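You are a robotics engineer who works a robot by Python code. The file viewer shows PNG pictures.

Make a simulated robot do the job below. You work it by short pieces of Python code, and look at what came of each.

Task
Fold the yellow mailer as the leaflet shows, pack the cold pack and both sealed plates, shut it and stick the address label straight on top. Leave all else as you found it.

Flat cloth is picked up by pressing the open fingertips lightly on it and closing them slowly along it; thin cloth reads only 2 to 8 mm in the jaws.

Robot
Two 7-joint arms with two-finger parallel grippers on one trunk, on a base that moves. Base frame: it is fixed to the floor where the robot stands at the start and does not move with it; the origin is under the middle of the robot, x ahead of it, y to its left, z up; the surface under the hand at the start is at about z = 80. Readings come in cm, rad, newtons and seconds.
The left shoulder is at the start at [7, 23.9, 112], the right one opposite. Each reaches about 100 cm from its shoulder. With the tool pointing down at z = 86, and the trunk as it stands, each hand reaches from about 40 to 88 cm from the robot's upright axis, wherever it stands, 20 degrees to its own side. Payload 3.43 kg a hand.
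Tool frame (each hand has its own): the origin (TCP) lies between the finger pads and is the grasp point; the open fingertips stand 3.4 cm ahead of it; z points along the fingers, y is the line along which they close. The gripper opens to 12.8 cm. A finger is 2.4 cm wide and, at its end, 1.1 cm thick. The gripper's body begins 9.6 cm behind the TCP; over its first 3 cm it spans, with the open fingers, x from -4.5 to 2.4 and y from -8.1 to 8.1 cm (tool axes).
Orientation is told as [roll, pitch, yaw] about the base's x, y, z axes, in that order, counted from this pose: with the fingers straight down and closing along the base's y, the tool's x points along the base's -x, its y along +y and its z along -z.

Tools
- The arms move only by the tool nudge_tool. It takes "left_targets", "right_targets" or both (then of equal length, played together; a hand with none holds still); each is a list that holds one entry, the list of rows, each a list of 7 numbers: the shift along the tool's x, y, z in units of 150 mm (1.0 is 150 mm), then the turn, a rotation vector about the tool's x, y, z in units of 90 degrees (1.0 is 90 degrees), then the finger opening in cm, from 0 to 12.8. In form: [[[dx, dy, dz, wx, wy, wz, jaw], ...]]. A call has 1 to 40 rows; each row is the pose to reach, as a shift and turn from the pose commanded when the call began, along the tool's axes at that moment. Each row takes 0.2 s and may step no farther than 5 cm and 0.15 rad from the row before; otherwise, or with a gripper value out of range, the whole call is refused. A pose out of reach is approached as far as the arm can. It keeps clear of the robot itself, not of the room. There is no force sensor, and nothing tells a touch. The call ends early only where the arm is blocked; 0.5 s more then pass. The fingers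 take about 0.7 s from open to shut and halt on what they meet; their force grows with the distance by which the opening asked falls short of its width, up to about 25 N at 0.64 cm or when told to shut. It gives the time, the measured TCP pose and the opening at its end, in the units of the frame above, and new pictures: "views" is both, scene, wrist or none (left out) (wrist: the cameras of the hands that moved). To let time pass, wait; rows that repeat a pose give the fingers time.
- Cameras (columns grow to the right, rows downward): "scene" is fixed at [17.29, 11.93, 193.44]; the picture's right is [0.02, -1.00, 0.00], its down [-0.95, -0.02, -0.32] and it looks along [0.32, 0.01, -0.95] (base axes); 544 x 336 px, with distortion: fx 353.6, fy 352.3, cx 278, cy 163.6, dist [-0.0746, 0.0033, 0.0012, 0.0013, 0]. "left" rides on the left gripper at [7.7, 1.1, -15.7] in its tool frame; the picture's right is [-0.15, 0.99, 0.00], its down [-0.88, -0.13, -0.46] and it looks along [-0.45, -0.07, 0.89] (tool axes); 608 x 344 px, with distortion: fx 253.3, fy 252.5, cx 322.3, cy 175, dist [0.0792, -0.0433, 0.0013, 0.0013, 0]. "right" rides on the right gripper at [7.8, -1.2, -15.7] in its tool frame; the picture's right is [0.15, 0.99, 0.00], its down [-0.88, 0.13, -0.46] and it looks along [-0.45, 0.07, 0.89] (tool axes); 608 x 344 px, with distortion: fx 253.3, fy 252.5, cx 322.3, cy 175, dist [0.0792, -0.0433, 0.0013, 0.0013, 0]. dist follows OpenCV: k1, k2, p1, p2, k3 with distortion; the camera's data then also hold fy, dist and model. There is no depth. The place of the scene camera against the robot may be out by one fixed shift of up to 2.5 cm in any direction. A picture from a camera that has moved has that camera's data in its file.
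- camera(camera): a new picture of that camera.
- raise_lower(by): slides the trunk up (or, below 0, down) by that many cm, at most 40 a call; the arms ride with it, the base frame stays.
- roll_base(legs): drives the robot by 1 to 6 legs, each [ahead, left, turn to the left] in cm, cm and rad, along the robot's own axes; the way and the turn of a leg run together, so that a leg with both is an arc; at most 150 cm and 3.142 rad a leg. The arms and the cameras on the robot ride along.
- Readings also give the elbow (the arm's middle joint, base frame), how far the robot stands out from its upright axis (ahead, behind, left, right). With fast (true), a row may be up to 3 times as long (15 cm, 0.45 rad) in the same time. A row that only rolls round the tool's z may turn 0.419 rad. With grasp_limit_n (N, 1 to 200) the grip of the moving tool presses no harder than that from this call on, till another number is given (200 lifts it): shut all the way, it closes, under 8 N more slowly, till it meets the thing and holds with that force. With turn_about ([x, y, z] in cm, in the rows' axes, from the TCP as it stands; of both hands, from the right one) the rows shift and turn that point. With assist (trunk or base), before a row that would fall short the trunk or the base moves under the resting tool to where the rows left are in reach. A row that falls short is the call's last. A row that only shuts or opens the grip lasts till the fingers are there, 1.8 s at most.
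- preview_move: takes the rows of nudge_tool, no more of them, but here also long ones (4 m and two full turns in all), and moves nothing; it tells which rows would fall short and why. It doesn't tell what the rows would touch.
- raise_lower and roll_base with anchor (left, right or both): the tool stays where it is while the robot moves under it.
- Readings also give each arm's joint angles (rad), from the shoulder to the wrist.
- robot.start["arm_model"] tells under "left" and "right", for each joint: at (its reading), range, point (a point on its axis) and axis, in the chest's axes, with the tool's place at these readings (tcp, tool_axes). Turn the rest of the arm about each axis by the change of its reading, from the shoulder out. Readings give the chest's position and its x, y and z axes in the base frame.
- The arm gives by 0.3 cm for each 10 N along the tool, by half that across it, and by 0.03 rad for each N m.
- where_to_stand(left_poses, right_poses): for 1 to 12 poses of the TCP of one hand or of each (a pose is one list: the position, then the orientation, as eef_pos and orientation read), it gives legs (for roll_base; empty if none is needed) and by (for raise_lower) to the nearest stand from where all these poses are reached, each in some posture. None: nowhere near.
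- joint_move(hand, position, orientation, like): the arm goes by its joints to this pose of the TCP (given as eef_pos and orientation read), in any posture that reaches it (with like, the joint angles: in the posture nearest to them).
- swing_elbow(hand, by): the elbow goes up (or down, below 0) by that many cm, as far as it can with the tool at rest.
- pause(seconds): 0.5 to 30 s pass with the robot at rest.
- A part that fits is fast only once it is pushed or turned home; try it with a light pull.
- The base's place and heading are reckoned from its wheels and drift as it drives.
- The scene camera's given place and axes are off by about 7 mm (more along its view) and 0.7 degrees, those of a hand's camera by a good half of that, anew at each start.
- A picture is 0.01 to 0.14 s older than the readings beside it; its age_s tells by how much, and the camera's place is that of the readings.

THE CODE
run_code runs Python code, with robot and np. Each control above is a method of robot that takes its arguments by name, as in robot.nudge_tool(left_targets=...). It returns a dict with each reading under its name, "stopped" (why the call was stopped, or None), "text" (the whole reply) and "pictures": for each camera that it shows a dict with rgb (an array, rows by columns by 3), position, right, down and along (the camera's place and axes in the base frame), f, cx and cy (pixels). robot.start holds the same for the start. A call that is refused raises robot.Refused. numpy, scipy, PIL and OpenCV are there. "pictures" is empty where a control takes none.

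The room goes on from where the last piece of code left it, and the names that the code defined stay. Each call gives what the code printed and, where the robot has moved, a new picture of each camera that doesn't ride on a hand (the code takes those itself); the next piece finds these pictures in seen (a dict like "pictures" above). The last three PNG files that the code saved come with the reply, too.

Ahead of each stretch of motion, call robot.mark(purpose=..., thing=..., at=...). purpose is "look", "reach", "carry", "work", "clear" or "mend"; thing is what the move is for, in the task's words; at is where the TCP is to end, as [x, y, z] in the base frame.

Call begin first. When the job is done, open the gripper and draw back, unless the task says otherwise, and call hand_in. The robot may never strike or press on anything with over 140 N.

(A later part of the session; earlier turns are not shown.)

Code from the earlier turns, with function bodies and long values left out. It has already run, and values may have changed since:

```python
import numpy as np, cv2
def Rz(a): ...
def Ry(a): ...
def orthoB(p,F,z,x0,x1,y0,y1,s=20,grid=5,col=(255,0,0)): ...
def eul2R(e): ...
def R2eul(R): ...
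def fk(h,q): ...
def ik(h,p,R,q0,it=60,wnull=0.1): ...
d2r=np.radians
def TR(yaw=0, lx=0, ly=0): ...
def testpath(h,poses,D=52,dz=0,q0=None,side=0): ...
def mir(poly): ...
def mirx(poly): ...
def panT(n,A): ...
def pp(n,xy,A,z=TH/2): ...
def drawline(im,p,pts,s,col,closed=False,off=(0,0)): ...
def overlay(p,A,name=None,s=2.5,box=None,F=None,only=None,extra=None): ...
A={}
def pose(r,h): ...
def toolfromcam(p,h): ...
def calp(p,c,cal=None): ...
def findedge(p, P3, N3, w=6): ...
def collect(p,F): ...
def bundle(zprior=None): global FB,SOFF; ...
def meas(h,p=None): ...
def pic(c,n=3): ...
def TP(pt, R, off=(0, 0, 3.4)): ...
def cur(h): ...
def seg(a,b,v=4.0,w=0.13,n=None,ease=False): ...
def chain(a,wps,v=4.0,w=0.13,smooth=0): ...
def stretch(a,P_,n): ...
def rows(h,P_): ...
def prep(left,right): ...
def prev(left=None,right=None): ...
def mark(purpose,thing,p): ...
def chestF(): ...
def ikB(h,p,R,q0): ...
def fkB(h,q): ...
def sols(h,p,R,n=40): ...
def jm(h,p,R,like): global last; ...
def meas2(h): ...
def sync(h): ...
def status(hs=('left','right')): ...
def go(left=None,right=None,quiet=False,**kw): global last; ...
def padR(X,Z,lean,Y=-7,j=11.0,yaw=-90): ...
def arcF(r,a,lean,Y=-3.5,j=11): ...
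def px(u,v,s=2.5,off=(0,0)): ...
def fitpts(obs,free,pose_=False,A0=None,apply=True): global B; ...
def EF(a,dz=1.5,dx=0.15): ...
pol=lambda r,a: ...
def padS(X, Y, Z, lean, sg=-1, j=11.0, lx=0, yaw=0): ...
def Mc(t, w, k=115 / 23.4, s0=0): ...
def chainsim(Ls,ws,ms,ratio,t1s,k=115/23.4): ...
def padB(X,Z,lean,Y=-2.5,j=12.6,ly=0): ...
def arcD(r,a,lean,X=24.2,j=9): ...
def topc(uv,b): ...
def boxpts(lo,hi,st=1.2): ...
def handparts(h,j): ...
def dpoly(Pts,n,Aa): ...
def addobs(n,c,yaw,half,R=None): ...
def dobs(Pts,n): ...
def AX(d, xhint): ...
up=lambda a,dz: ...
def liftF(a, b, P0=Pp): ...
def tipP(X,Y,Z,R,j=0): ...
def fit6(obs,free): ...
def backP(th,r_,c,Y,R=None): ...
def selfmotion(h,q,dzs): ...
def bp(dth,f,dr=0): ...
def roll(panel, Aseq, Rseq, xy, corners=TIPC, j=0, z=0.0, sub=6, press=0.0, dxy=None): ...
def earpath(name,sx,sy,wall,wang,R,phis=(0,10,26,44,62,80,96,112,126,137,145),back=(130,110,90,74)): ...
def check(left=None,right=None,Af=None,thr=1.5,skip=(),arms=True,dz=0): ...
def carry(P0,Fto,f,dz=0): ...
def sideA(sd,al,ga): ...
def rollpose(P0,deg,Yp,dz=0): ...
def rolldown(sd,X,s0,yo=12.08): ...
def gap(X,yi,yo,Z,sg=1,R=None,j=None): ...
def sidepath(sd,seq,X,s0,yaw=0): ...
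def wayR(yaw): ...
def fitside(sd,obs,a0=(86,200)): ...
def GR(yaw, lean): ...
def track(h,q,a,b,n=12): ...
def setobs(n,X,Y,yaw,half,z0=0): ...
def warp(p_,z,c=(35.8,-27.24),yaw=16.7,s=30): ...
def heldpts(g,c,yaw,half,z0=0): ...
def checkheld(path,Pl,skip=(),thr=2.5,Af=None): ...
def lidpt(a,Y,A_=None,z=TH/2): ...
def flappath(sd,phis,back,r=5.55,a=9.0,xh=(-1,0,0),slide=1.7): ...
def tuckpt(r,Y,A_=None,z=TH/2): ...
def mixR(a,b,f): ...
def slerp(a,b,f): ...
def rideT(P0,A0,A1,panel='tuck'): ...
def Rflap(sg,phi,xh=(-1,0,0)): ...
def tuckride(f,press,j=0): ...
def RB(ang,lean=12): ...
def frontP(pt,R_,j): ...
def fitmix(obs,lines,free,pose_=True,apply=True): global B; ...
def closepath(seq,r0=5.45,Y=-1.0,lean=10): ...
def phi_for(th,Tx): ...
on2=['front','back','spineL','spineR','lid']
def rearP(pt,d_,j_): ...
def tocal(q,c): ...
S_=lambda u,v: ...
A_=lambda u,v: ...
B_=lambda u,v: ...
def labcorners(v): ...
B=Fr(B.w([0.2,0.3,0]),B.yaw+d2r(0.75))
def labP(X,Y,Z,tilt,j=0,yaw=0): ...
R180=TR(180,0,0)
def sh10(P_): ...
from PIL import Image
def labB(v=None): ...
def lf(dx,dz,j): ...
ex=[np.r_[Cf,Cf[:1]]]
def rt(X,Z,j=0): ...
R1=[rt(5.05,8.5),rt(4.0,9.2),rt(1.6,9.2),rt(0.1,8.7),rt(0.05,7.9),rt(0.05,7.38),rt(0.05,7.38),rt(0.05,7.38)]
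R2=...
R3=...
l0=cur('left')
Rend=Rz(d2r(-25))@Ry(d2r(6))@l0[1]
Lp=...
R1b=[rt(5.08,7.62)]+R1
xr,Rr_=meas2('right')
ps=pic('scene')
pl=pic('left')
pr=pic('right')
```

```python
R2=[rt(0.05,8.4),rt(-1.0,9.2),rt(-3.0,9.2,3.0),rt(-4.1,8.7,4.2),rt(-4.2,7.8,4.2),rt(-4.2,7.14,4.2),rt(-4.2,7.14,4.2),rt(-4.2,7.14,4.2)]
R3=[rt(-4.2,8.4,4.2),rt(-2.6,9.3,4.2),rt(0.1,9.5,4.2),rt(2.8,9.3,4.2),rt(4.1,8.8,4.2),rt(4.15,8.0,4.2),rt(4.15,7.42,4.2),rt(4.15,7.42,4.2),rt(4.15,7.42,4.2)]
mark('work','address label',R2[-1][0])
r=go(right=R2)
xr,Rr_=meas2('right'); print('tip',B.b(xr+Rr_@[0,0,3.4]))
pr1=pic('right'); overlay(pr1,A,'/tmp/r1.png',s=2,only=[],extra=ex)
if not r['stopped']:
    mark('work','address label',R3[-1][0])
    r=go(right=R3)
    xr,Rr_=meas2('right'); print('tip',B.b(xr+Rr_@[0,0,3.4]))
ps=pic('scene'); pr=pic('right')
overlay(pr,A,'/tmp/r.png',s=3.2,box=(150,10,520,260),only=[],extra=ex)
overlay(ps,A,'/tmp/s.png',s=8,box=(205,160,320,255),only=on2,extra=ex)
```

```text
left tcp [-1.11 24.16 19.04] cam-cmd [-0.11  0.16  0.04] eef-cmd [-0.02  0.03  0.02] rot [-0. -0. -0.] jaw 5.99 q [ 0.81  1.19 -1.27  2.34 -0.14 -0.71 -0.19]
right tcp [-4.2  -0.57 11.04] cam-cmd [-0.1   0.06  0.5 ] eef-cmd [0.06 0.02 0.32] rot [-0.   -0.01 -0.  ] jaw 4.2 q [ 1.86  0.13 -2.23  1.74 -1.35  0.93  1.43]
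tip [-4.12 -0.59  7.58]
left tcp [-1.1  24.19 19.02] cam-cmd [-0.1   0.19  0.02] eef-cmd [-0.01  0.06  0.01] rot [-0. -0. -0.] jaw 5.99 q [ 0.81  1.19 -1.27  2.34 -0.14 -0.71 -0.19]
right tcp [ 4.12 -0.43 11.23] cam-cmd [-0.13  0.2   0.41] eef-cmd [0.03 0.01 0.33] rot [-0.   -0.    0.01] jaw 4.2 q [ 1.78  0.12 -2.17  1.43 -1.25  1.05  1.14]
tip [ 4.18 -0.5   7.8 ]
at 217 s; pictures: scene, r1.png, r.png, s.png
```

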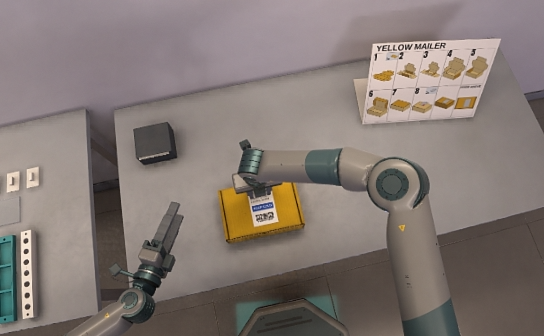

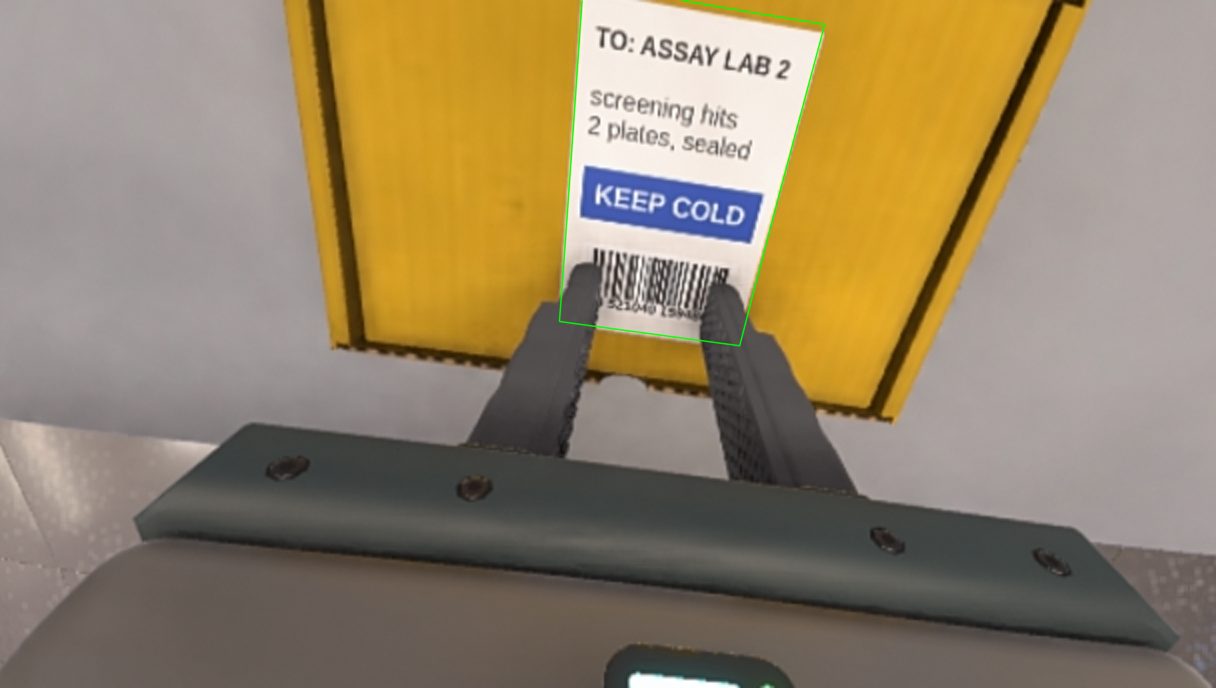

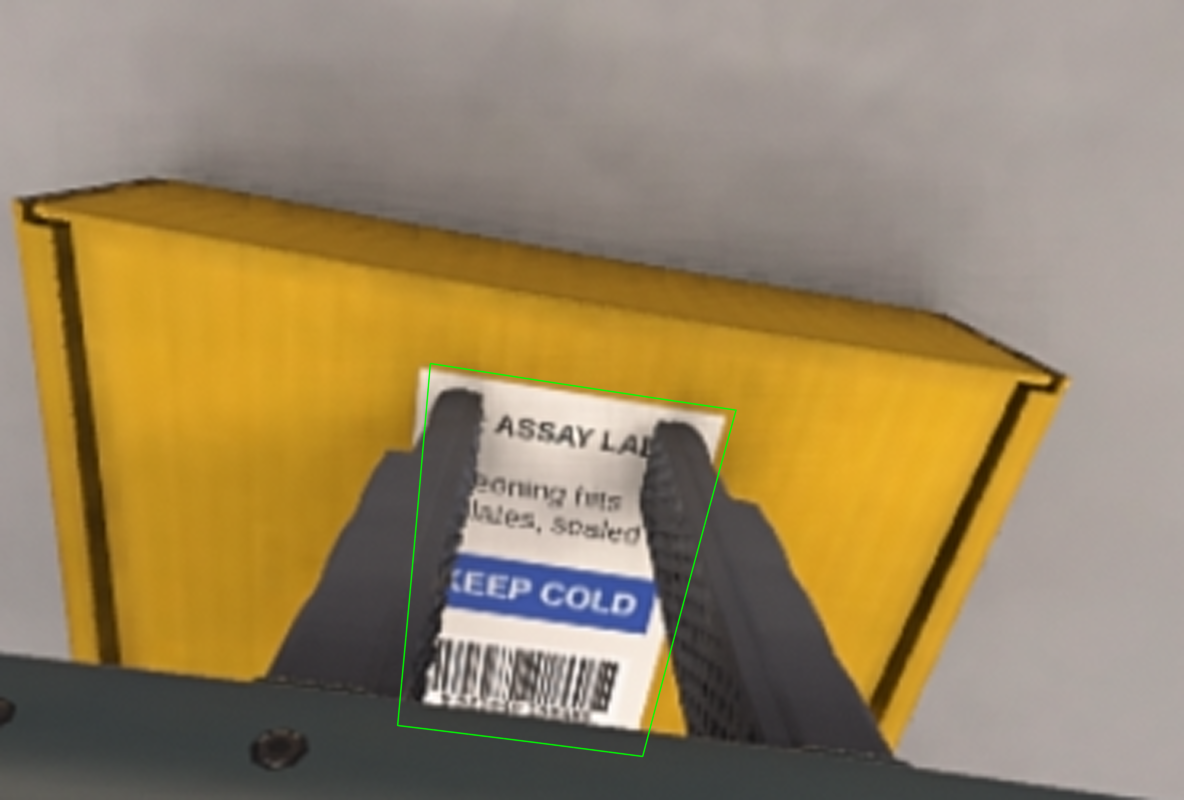

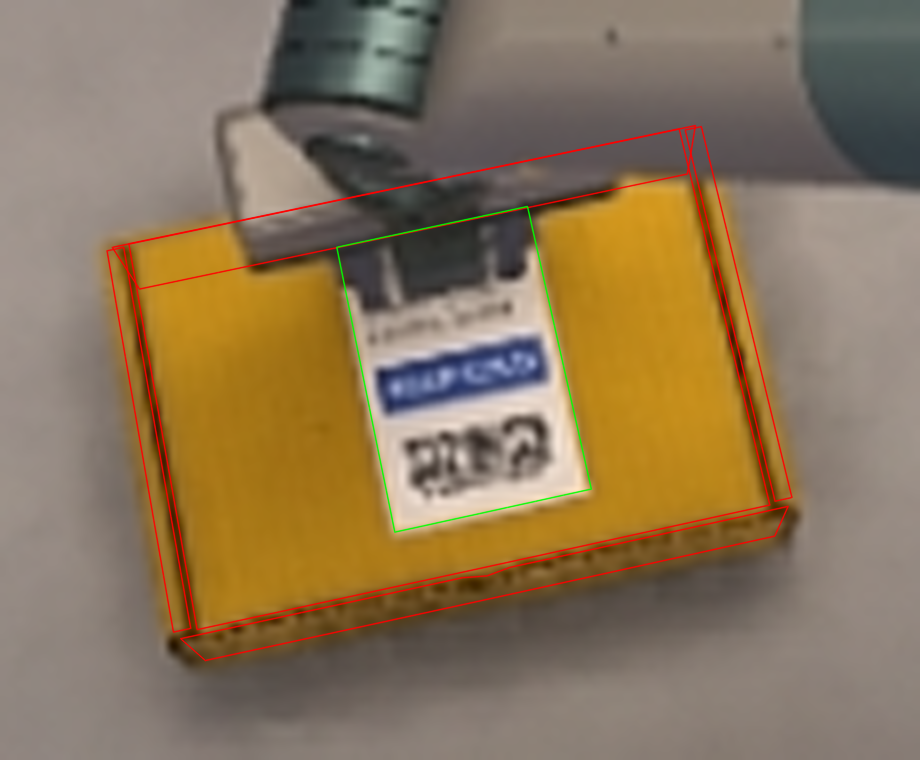

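```python
r0=cur('right')
Rp=chain(r0,[(r0[0]+[0,0,2.2],r0[1],4.2,1.2),(r0[0]+[0.2,-2.5,7.0],r0[1],5.5,2.8),(np.array([5.,-17,25.]),r0[1],8.0)],v=3.8,smooth=1)
for p in Rp: print(p[0],round(p[2],1))
check(right=Rp,thr=3)
rr=prev(right=Rp)
if 'every row is in reach' in rr['text']:
    mark('clear','yellow mailer',Rp[-1][0])
    r=go(right=Rp)
ps=pic('scene'); pr=pic('right'); pl=pic('left')
overlay(pr,A,'/tmp/r.png',s=2,only=[],extra=[])
overlay(ps,A,'/tmp/s.png',s=8,box=(205,160,320,255),only=[],extra=[])
overlay(pl,A,'/tmp/l.png',s=6,box=(180,150,360,280),only=on2,extra=ex)
```

```text
[ 4.25 -0.63 11.92] 4.2
[ 4.27 -0.94 13.35] 4.2
[ 4.35 -1.88 15.42] 4.8
[ 4.45 -3.51 17.58] 5.5
[ 4.56 -5.9  19.26] 6.0
[ 4.67 -8.68 20.69] 6.5
[  4.78 -11.45  22.13] 7.0
[  4.89 -14.23  23.56] 7.5
[  5. -17.  25.] 8.0
9 rows: right/f-/back 2.4@0; right/f-/lid 0.8@0; right/f+/back 2.4@0; right/f+/lid 0.8@0; hands 14.9@0
right q end [ 1.92  0.5  -2.    1.57 -1.26  1.32  0.95] min [ 1.76  0.13 -2.12  1.41 -1.27  1.09  0.95] max [ 1.92  0.5  -2.    1.57 -1.26  1.32  1.14]
9 rows; every row is in reach
left tcp [-0.98 24.01 18.97] cam-cmd [ 0.02  0.01 -0.03] eef-cmd [ 0.09  0.09 -0.13] rot [-0.  0. -0.] jaw 5.99 q [ 0.82  1.2  -1.27  2.34 -0.13 -0.72 -0.19]
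right tcp [  4.99 -16.96  24.99] cam-cmd [-0.01  0.04 -0.01] eef-cmd [ 0.13  0.11 -0.13] rot [0. 0. 0.] jaw 8.01 q [ 2.02  0.46 -2.16  1.59 -1.15  1.21  0.92]
at 220 s; pictures: scene, r.png, s.png, l.png
```

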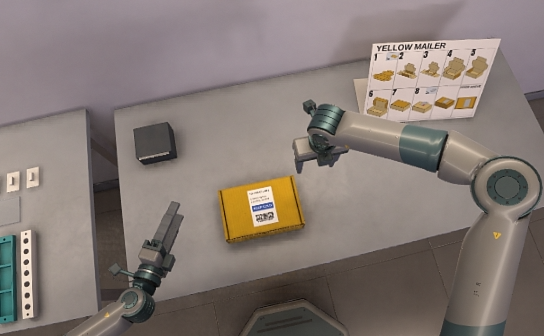

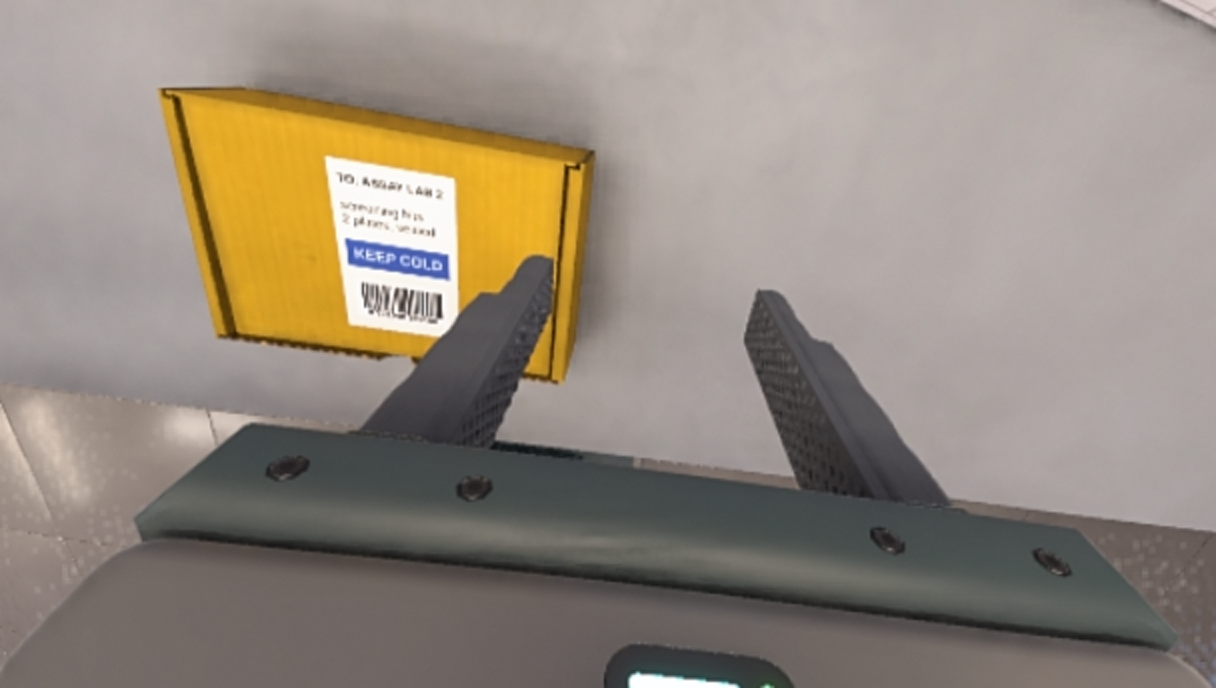

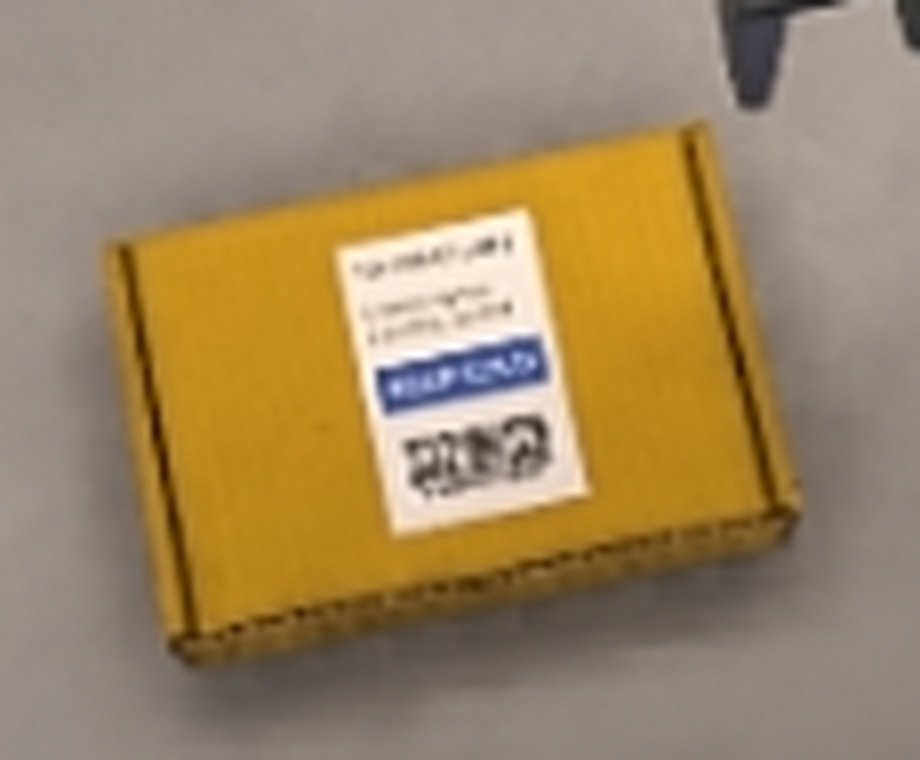

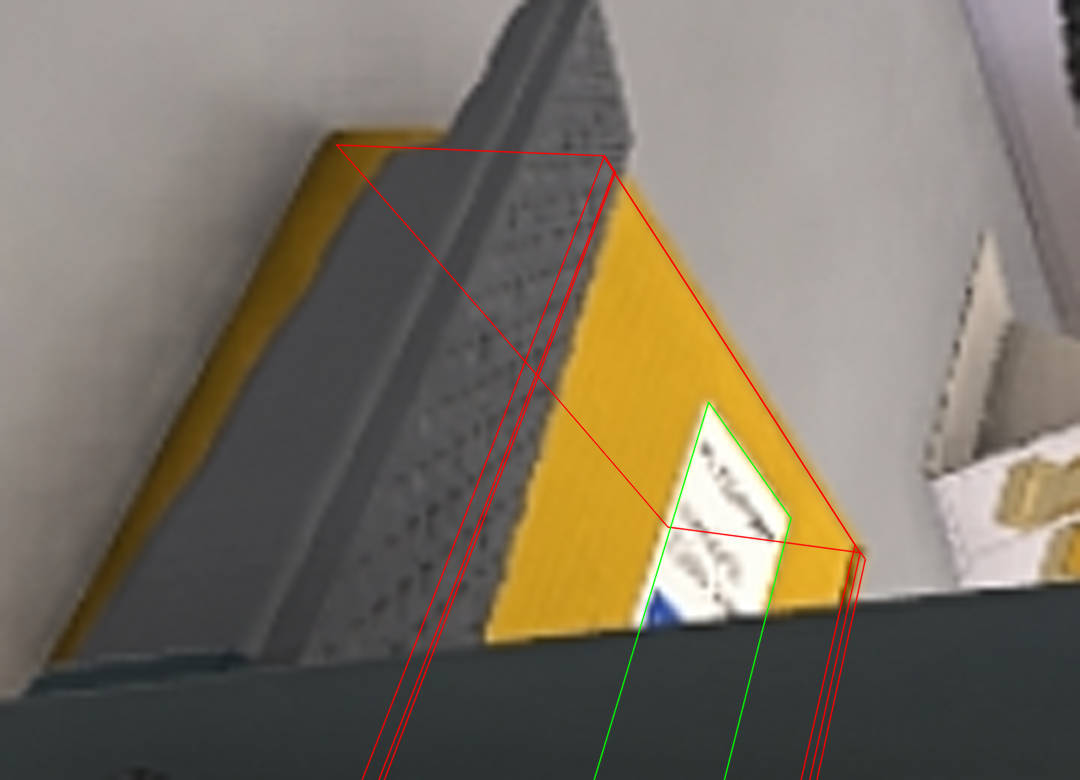

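```python
import time; time.sleep(3)
pr=pic('right'); ps=pic('scene')
im=orthoB(pr,B,7.7,-11,11,-15,15,s=36); Image.fromarray(im).save('/tmp/r.png')
raw=orthoB(pr,B,7.7,-11,11,-15,15,s=36,grid=100).astype(float)
# label edges by the blue channel
bl=raw[...,2]; s_=36
rows_=np.arange(int((11-5)*s_),int((11+2.5)*s_),6); le=[];re=[]
for r_ in rows_:
    c=np.where(bl[r_,int((15-5)*s_):int((15+6)*s_)]>140)[0]+int((15-5)*s_); le.append(c[0]); re.append(c[-1])
for e in (le,re): 
    k=np.polyfit(11-rows_/s_,15-np.array(e)/s_,1); print('label edge deg',np.degrees(np.arctan(k[0])).round(2),'Y',k[1].round(2))
g=raw.sum(2)
for y0,y1 in ((10.3,11.9),(-11.9,-10.3)):
    rr_=np.arange(int((11-6.5)*s_),int((11+(6.5 if y0>0 else 0))*s_),6); a,b=int((15-y1)*s_),int((15-y0)*s_)
    e=[a+np.argmin(cv2.GaussianBlur(g,(0,0),2)[r_,a:b]) for r_ in rr_]
    k=np.polyfit(11-rr_/s_,15-np.array(e)/s_,1); print('lid edge deg',np.degrees(np.arctan(k[0])).round(2),'Y',k[1].round(2))
s0=robot.start['pictures']['scene']['rgb']
Image.fromarray(np.r_[np.asarray(s0),ps['rgb']].astype(np.uint8)).resize((1088,1344),Image.LANCZOS).save('/tmp/s.png')
overlay(pr,A,'/tmp/r2.png',s=5,box=(70,35,310,200),only=on2,extra=[])
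```

```text
label edge deg 0.83 Y 3.14
label edge deg 0.17 Y -4.47
lid edge deg 0.93 Y 11.16
lid edge deg -0.37 Y -11.2
at 220 s; pictures: r.png, s.png, r2.png
```

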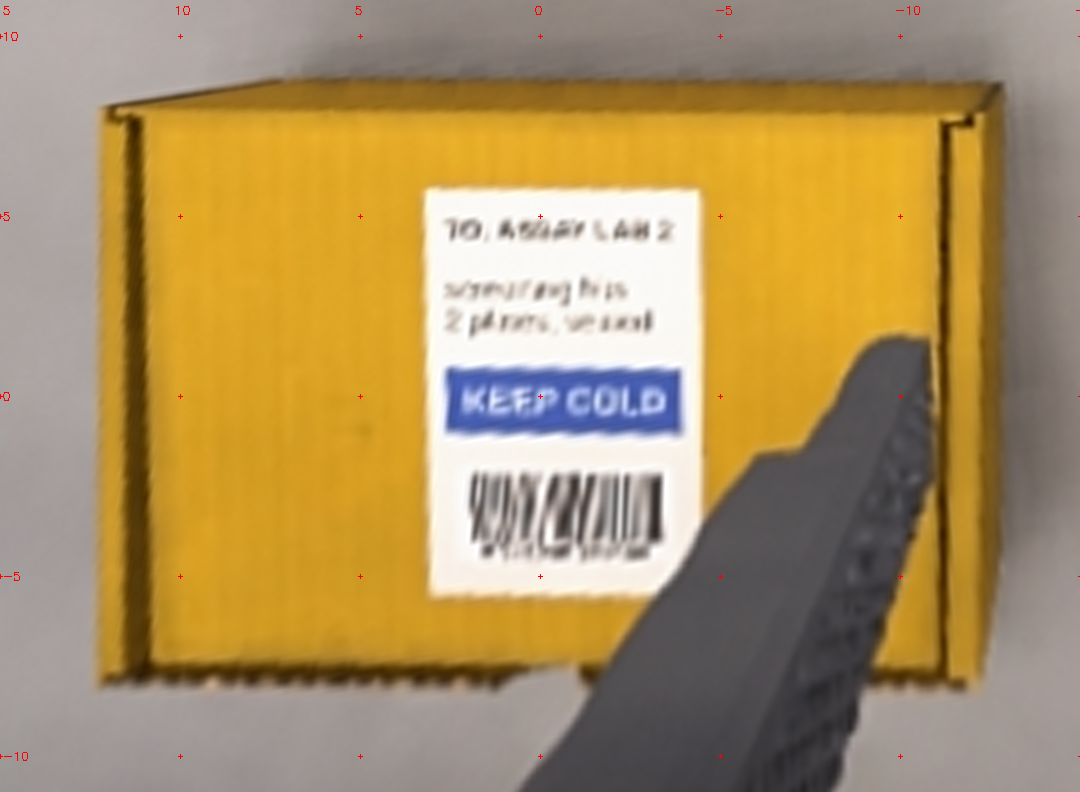

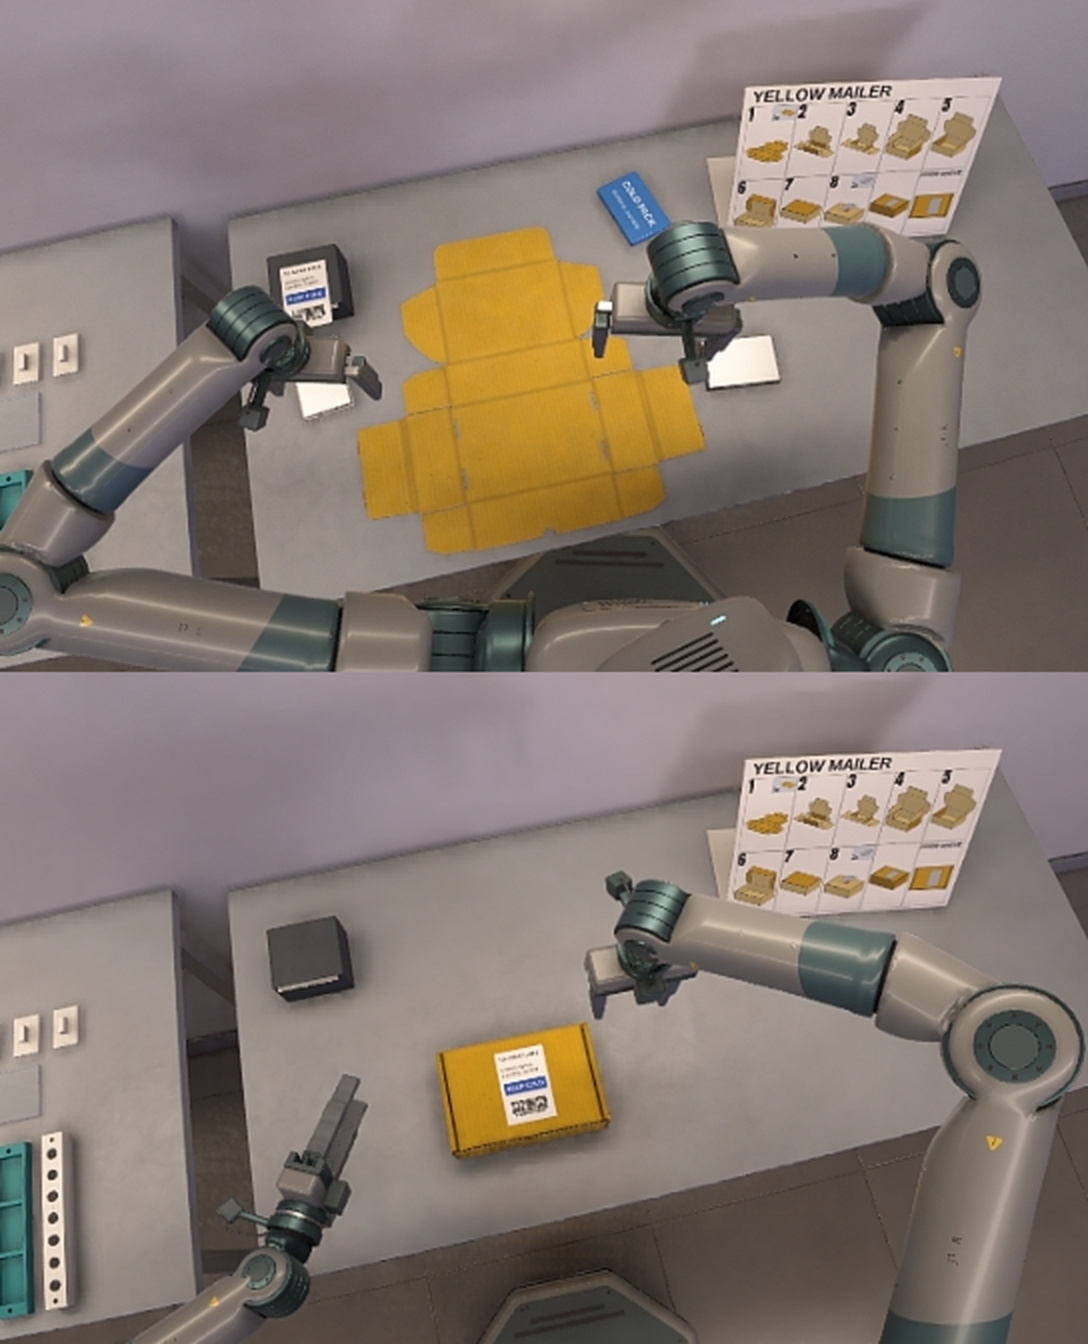

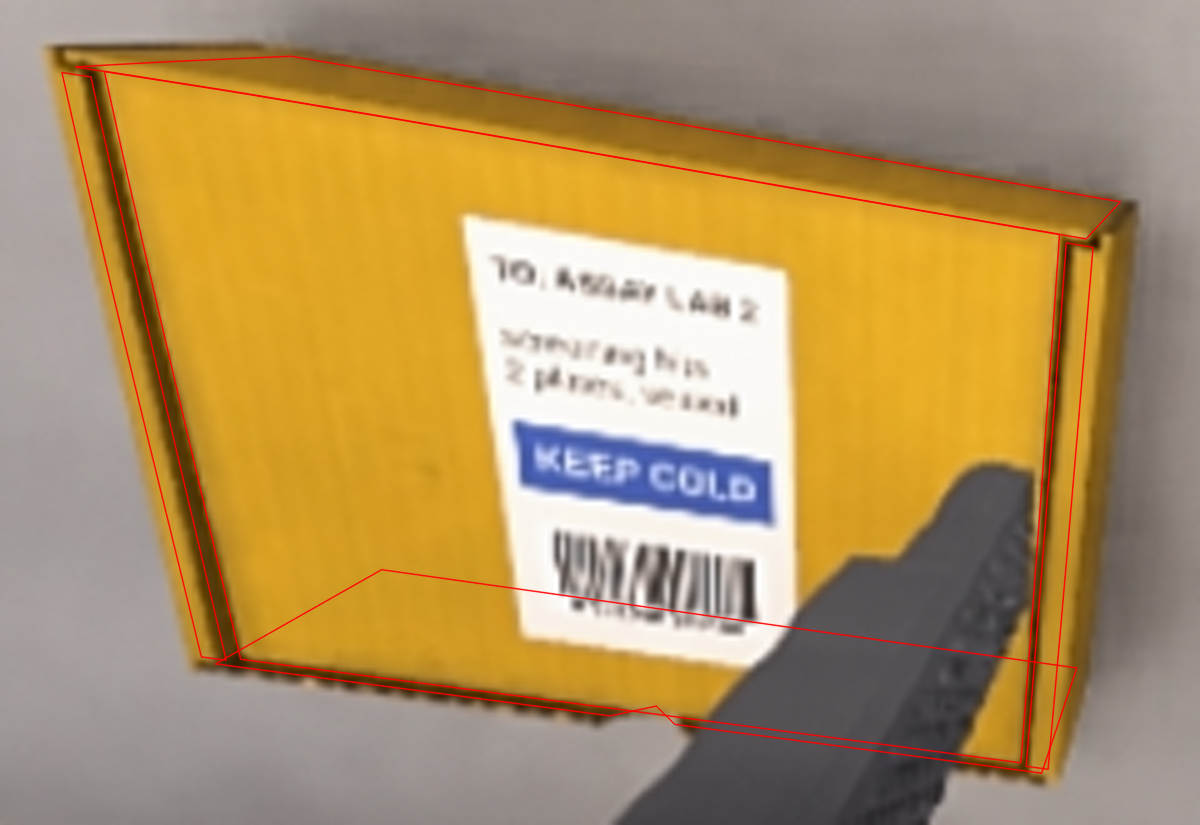

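Request:
hand_in()

```text
Handed in.
```

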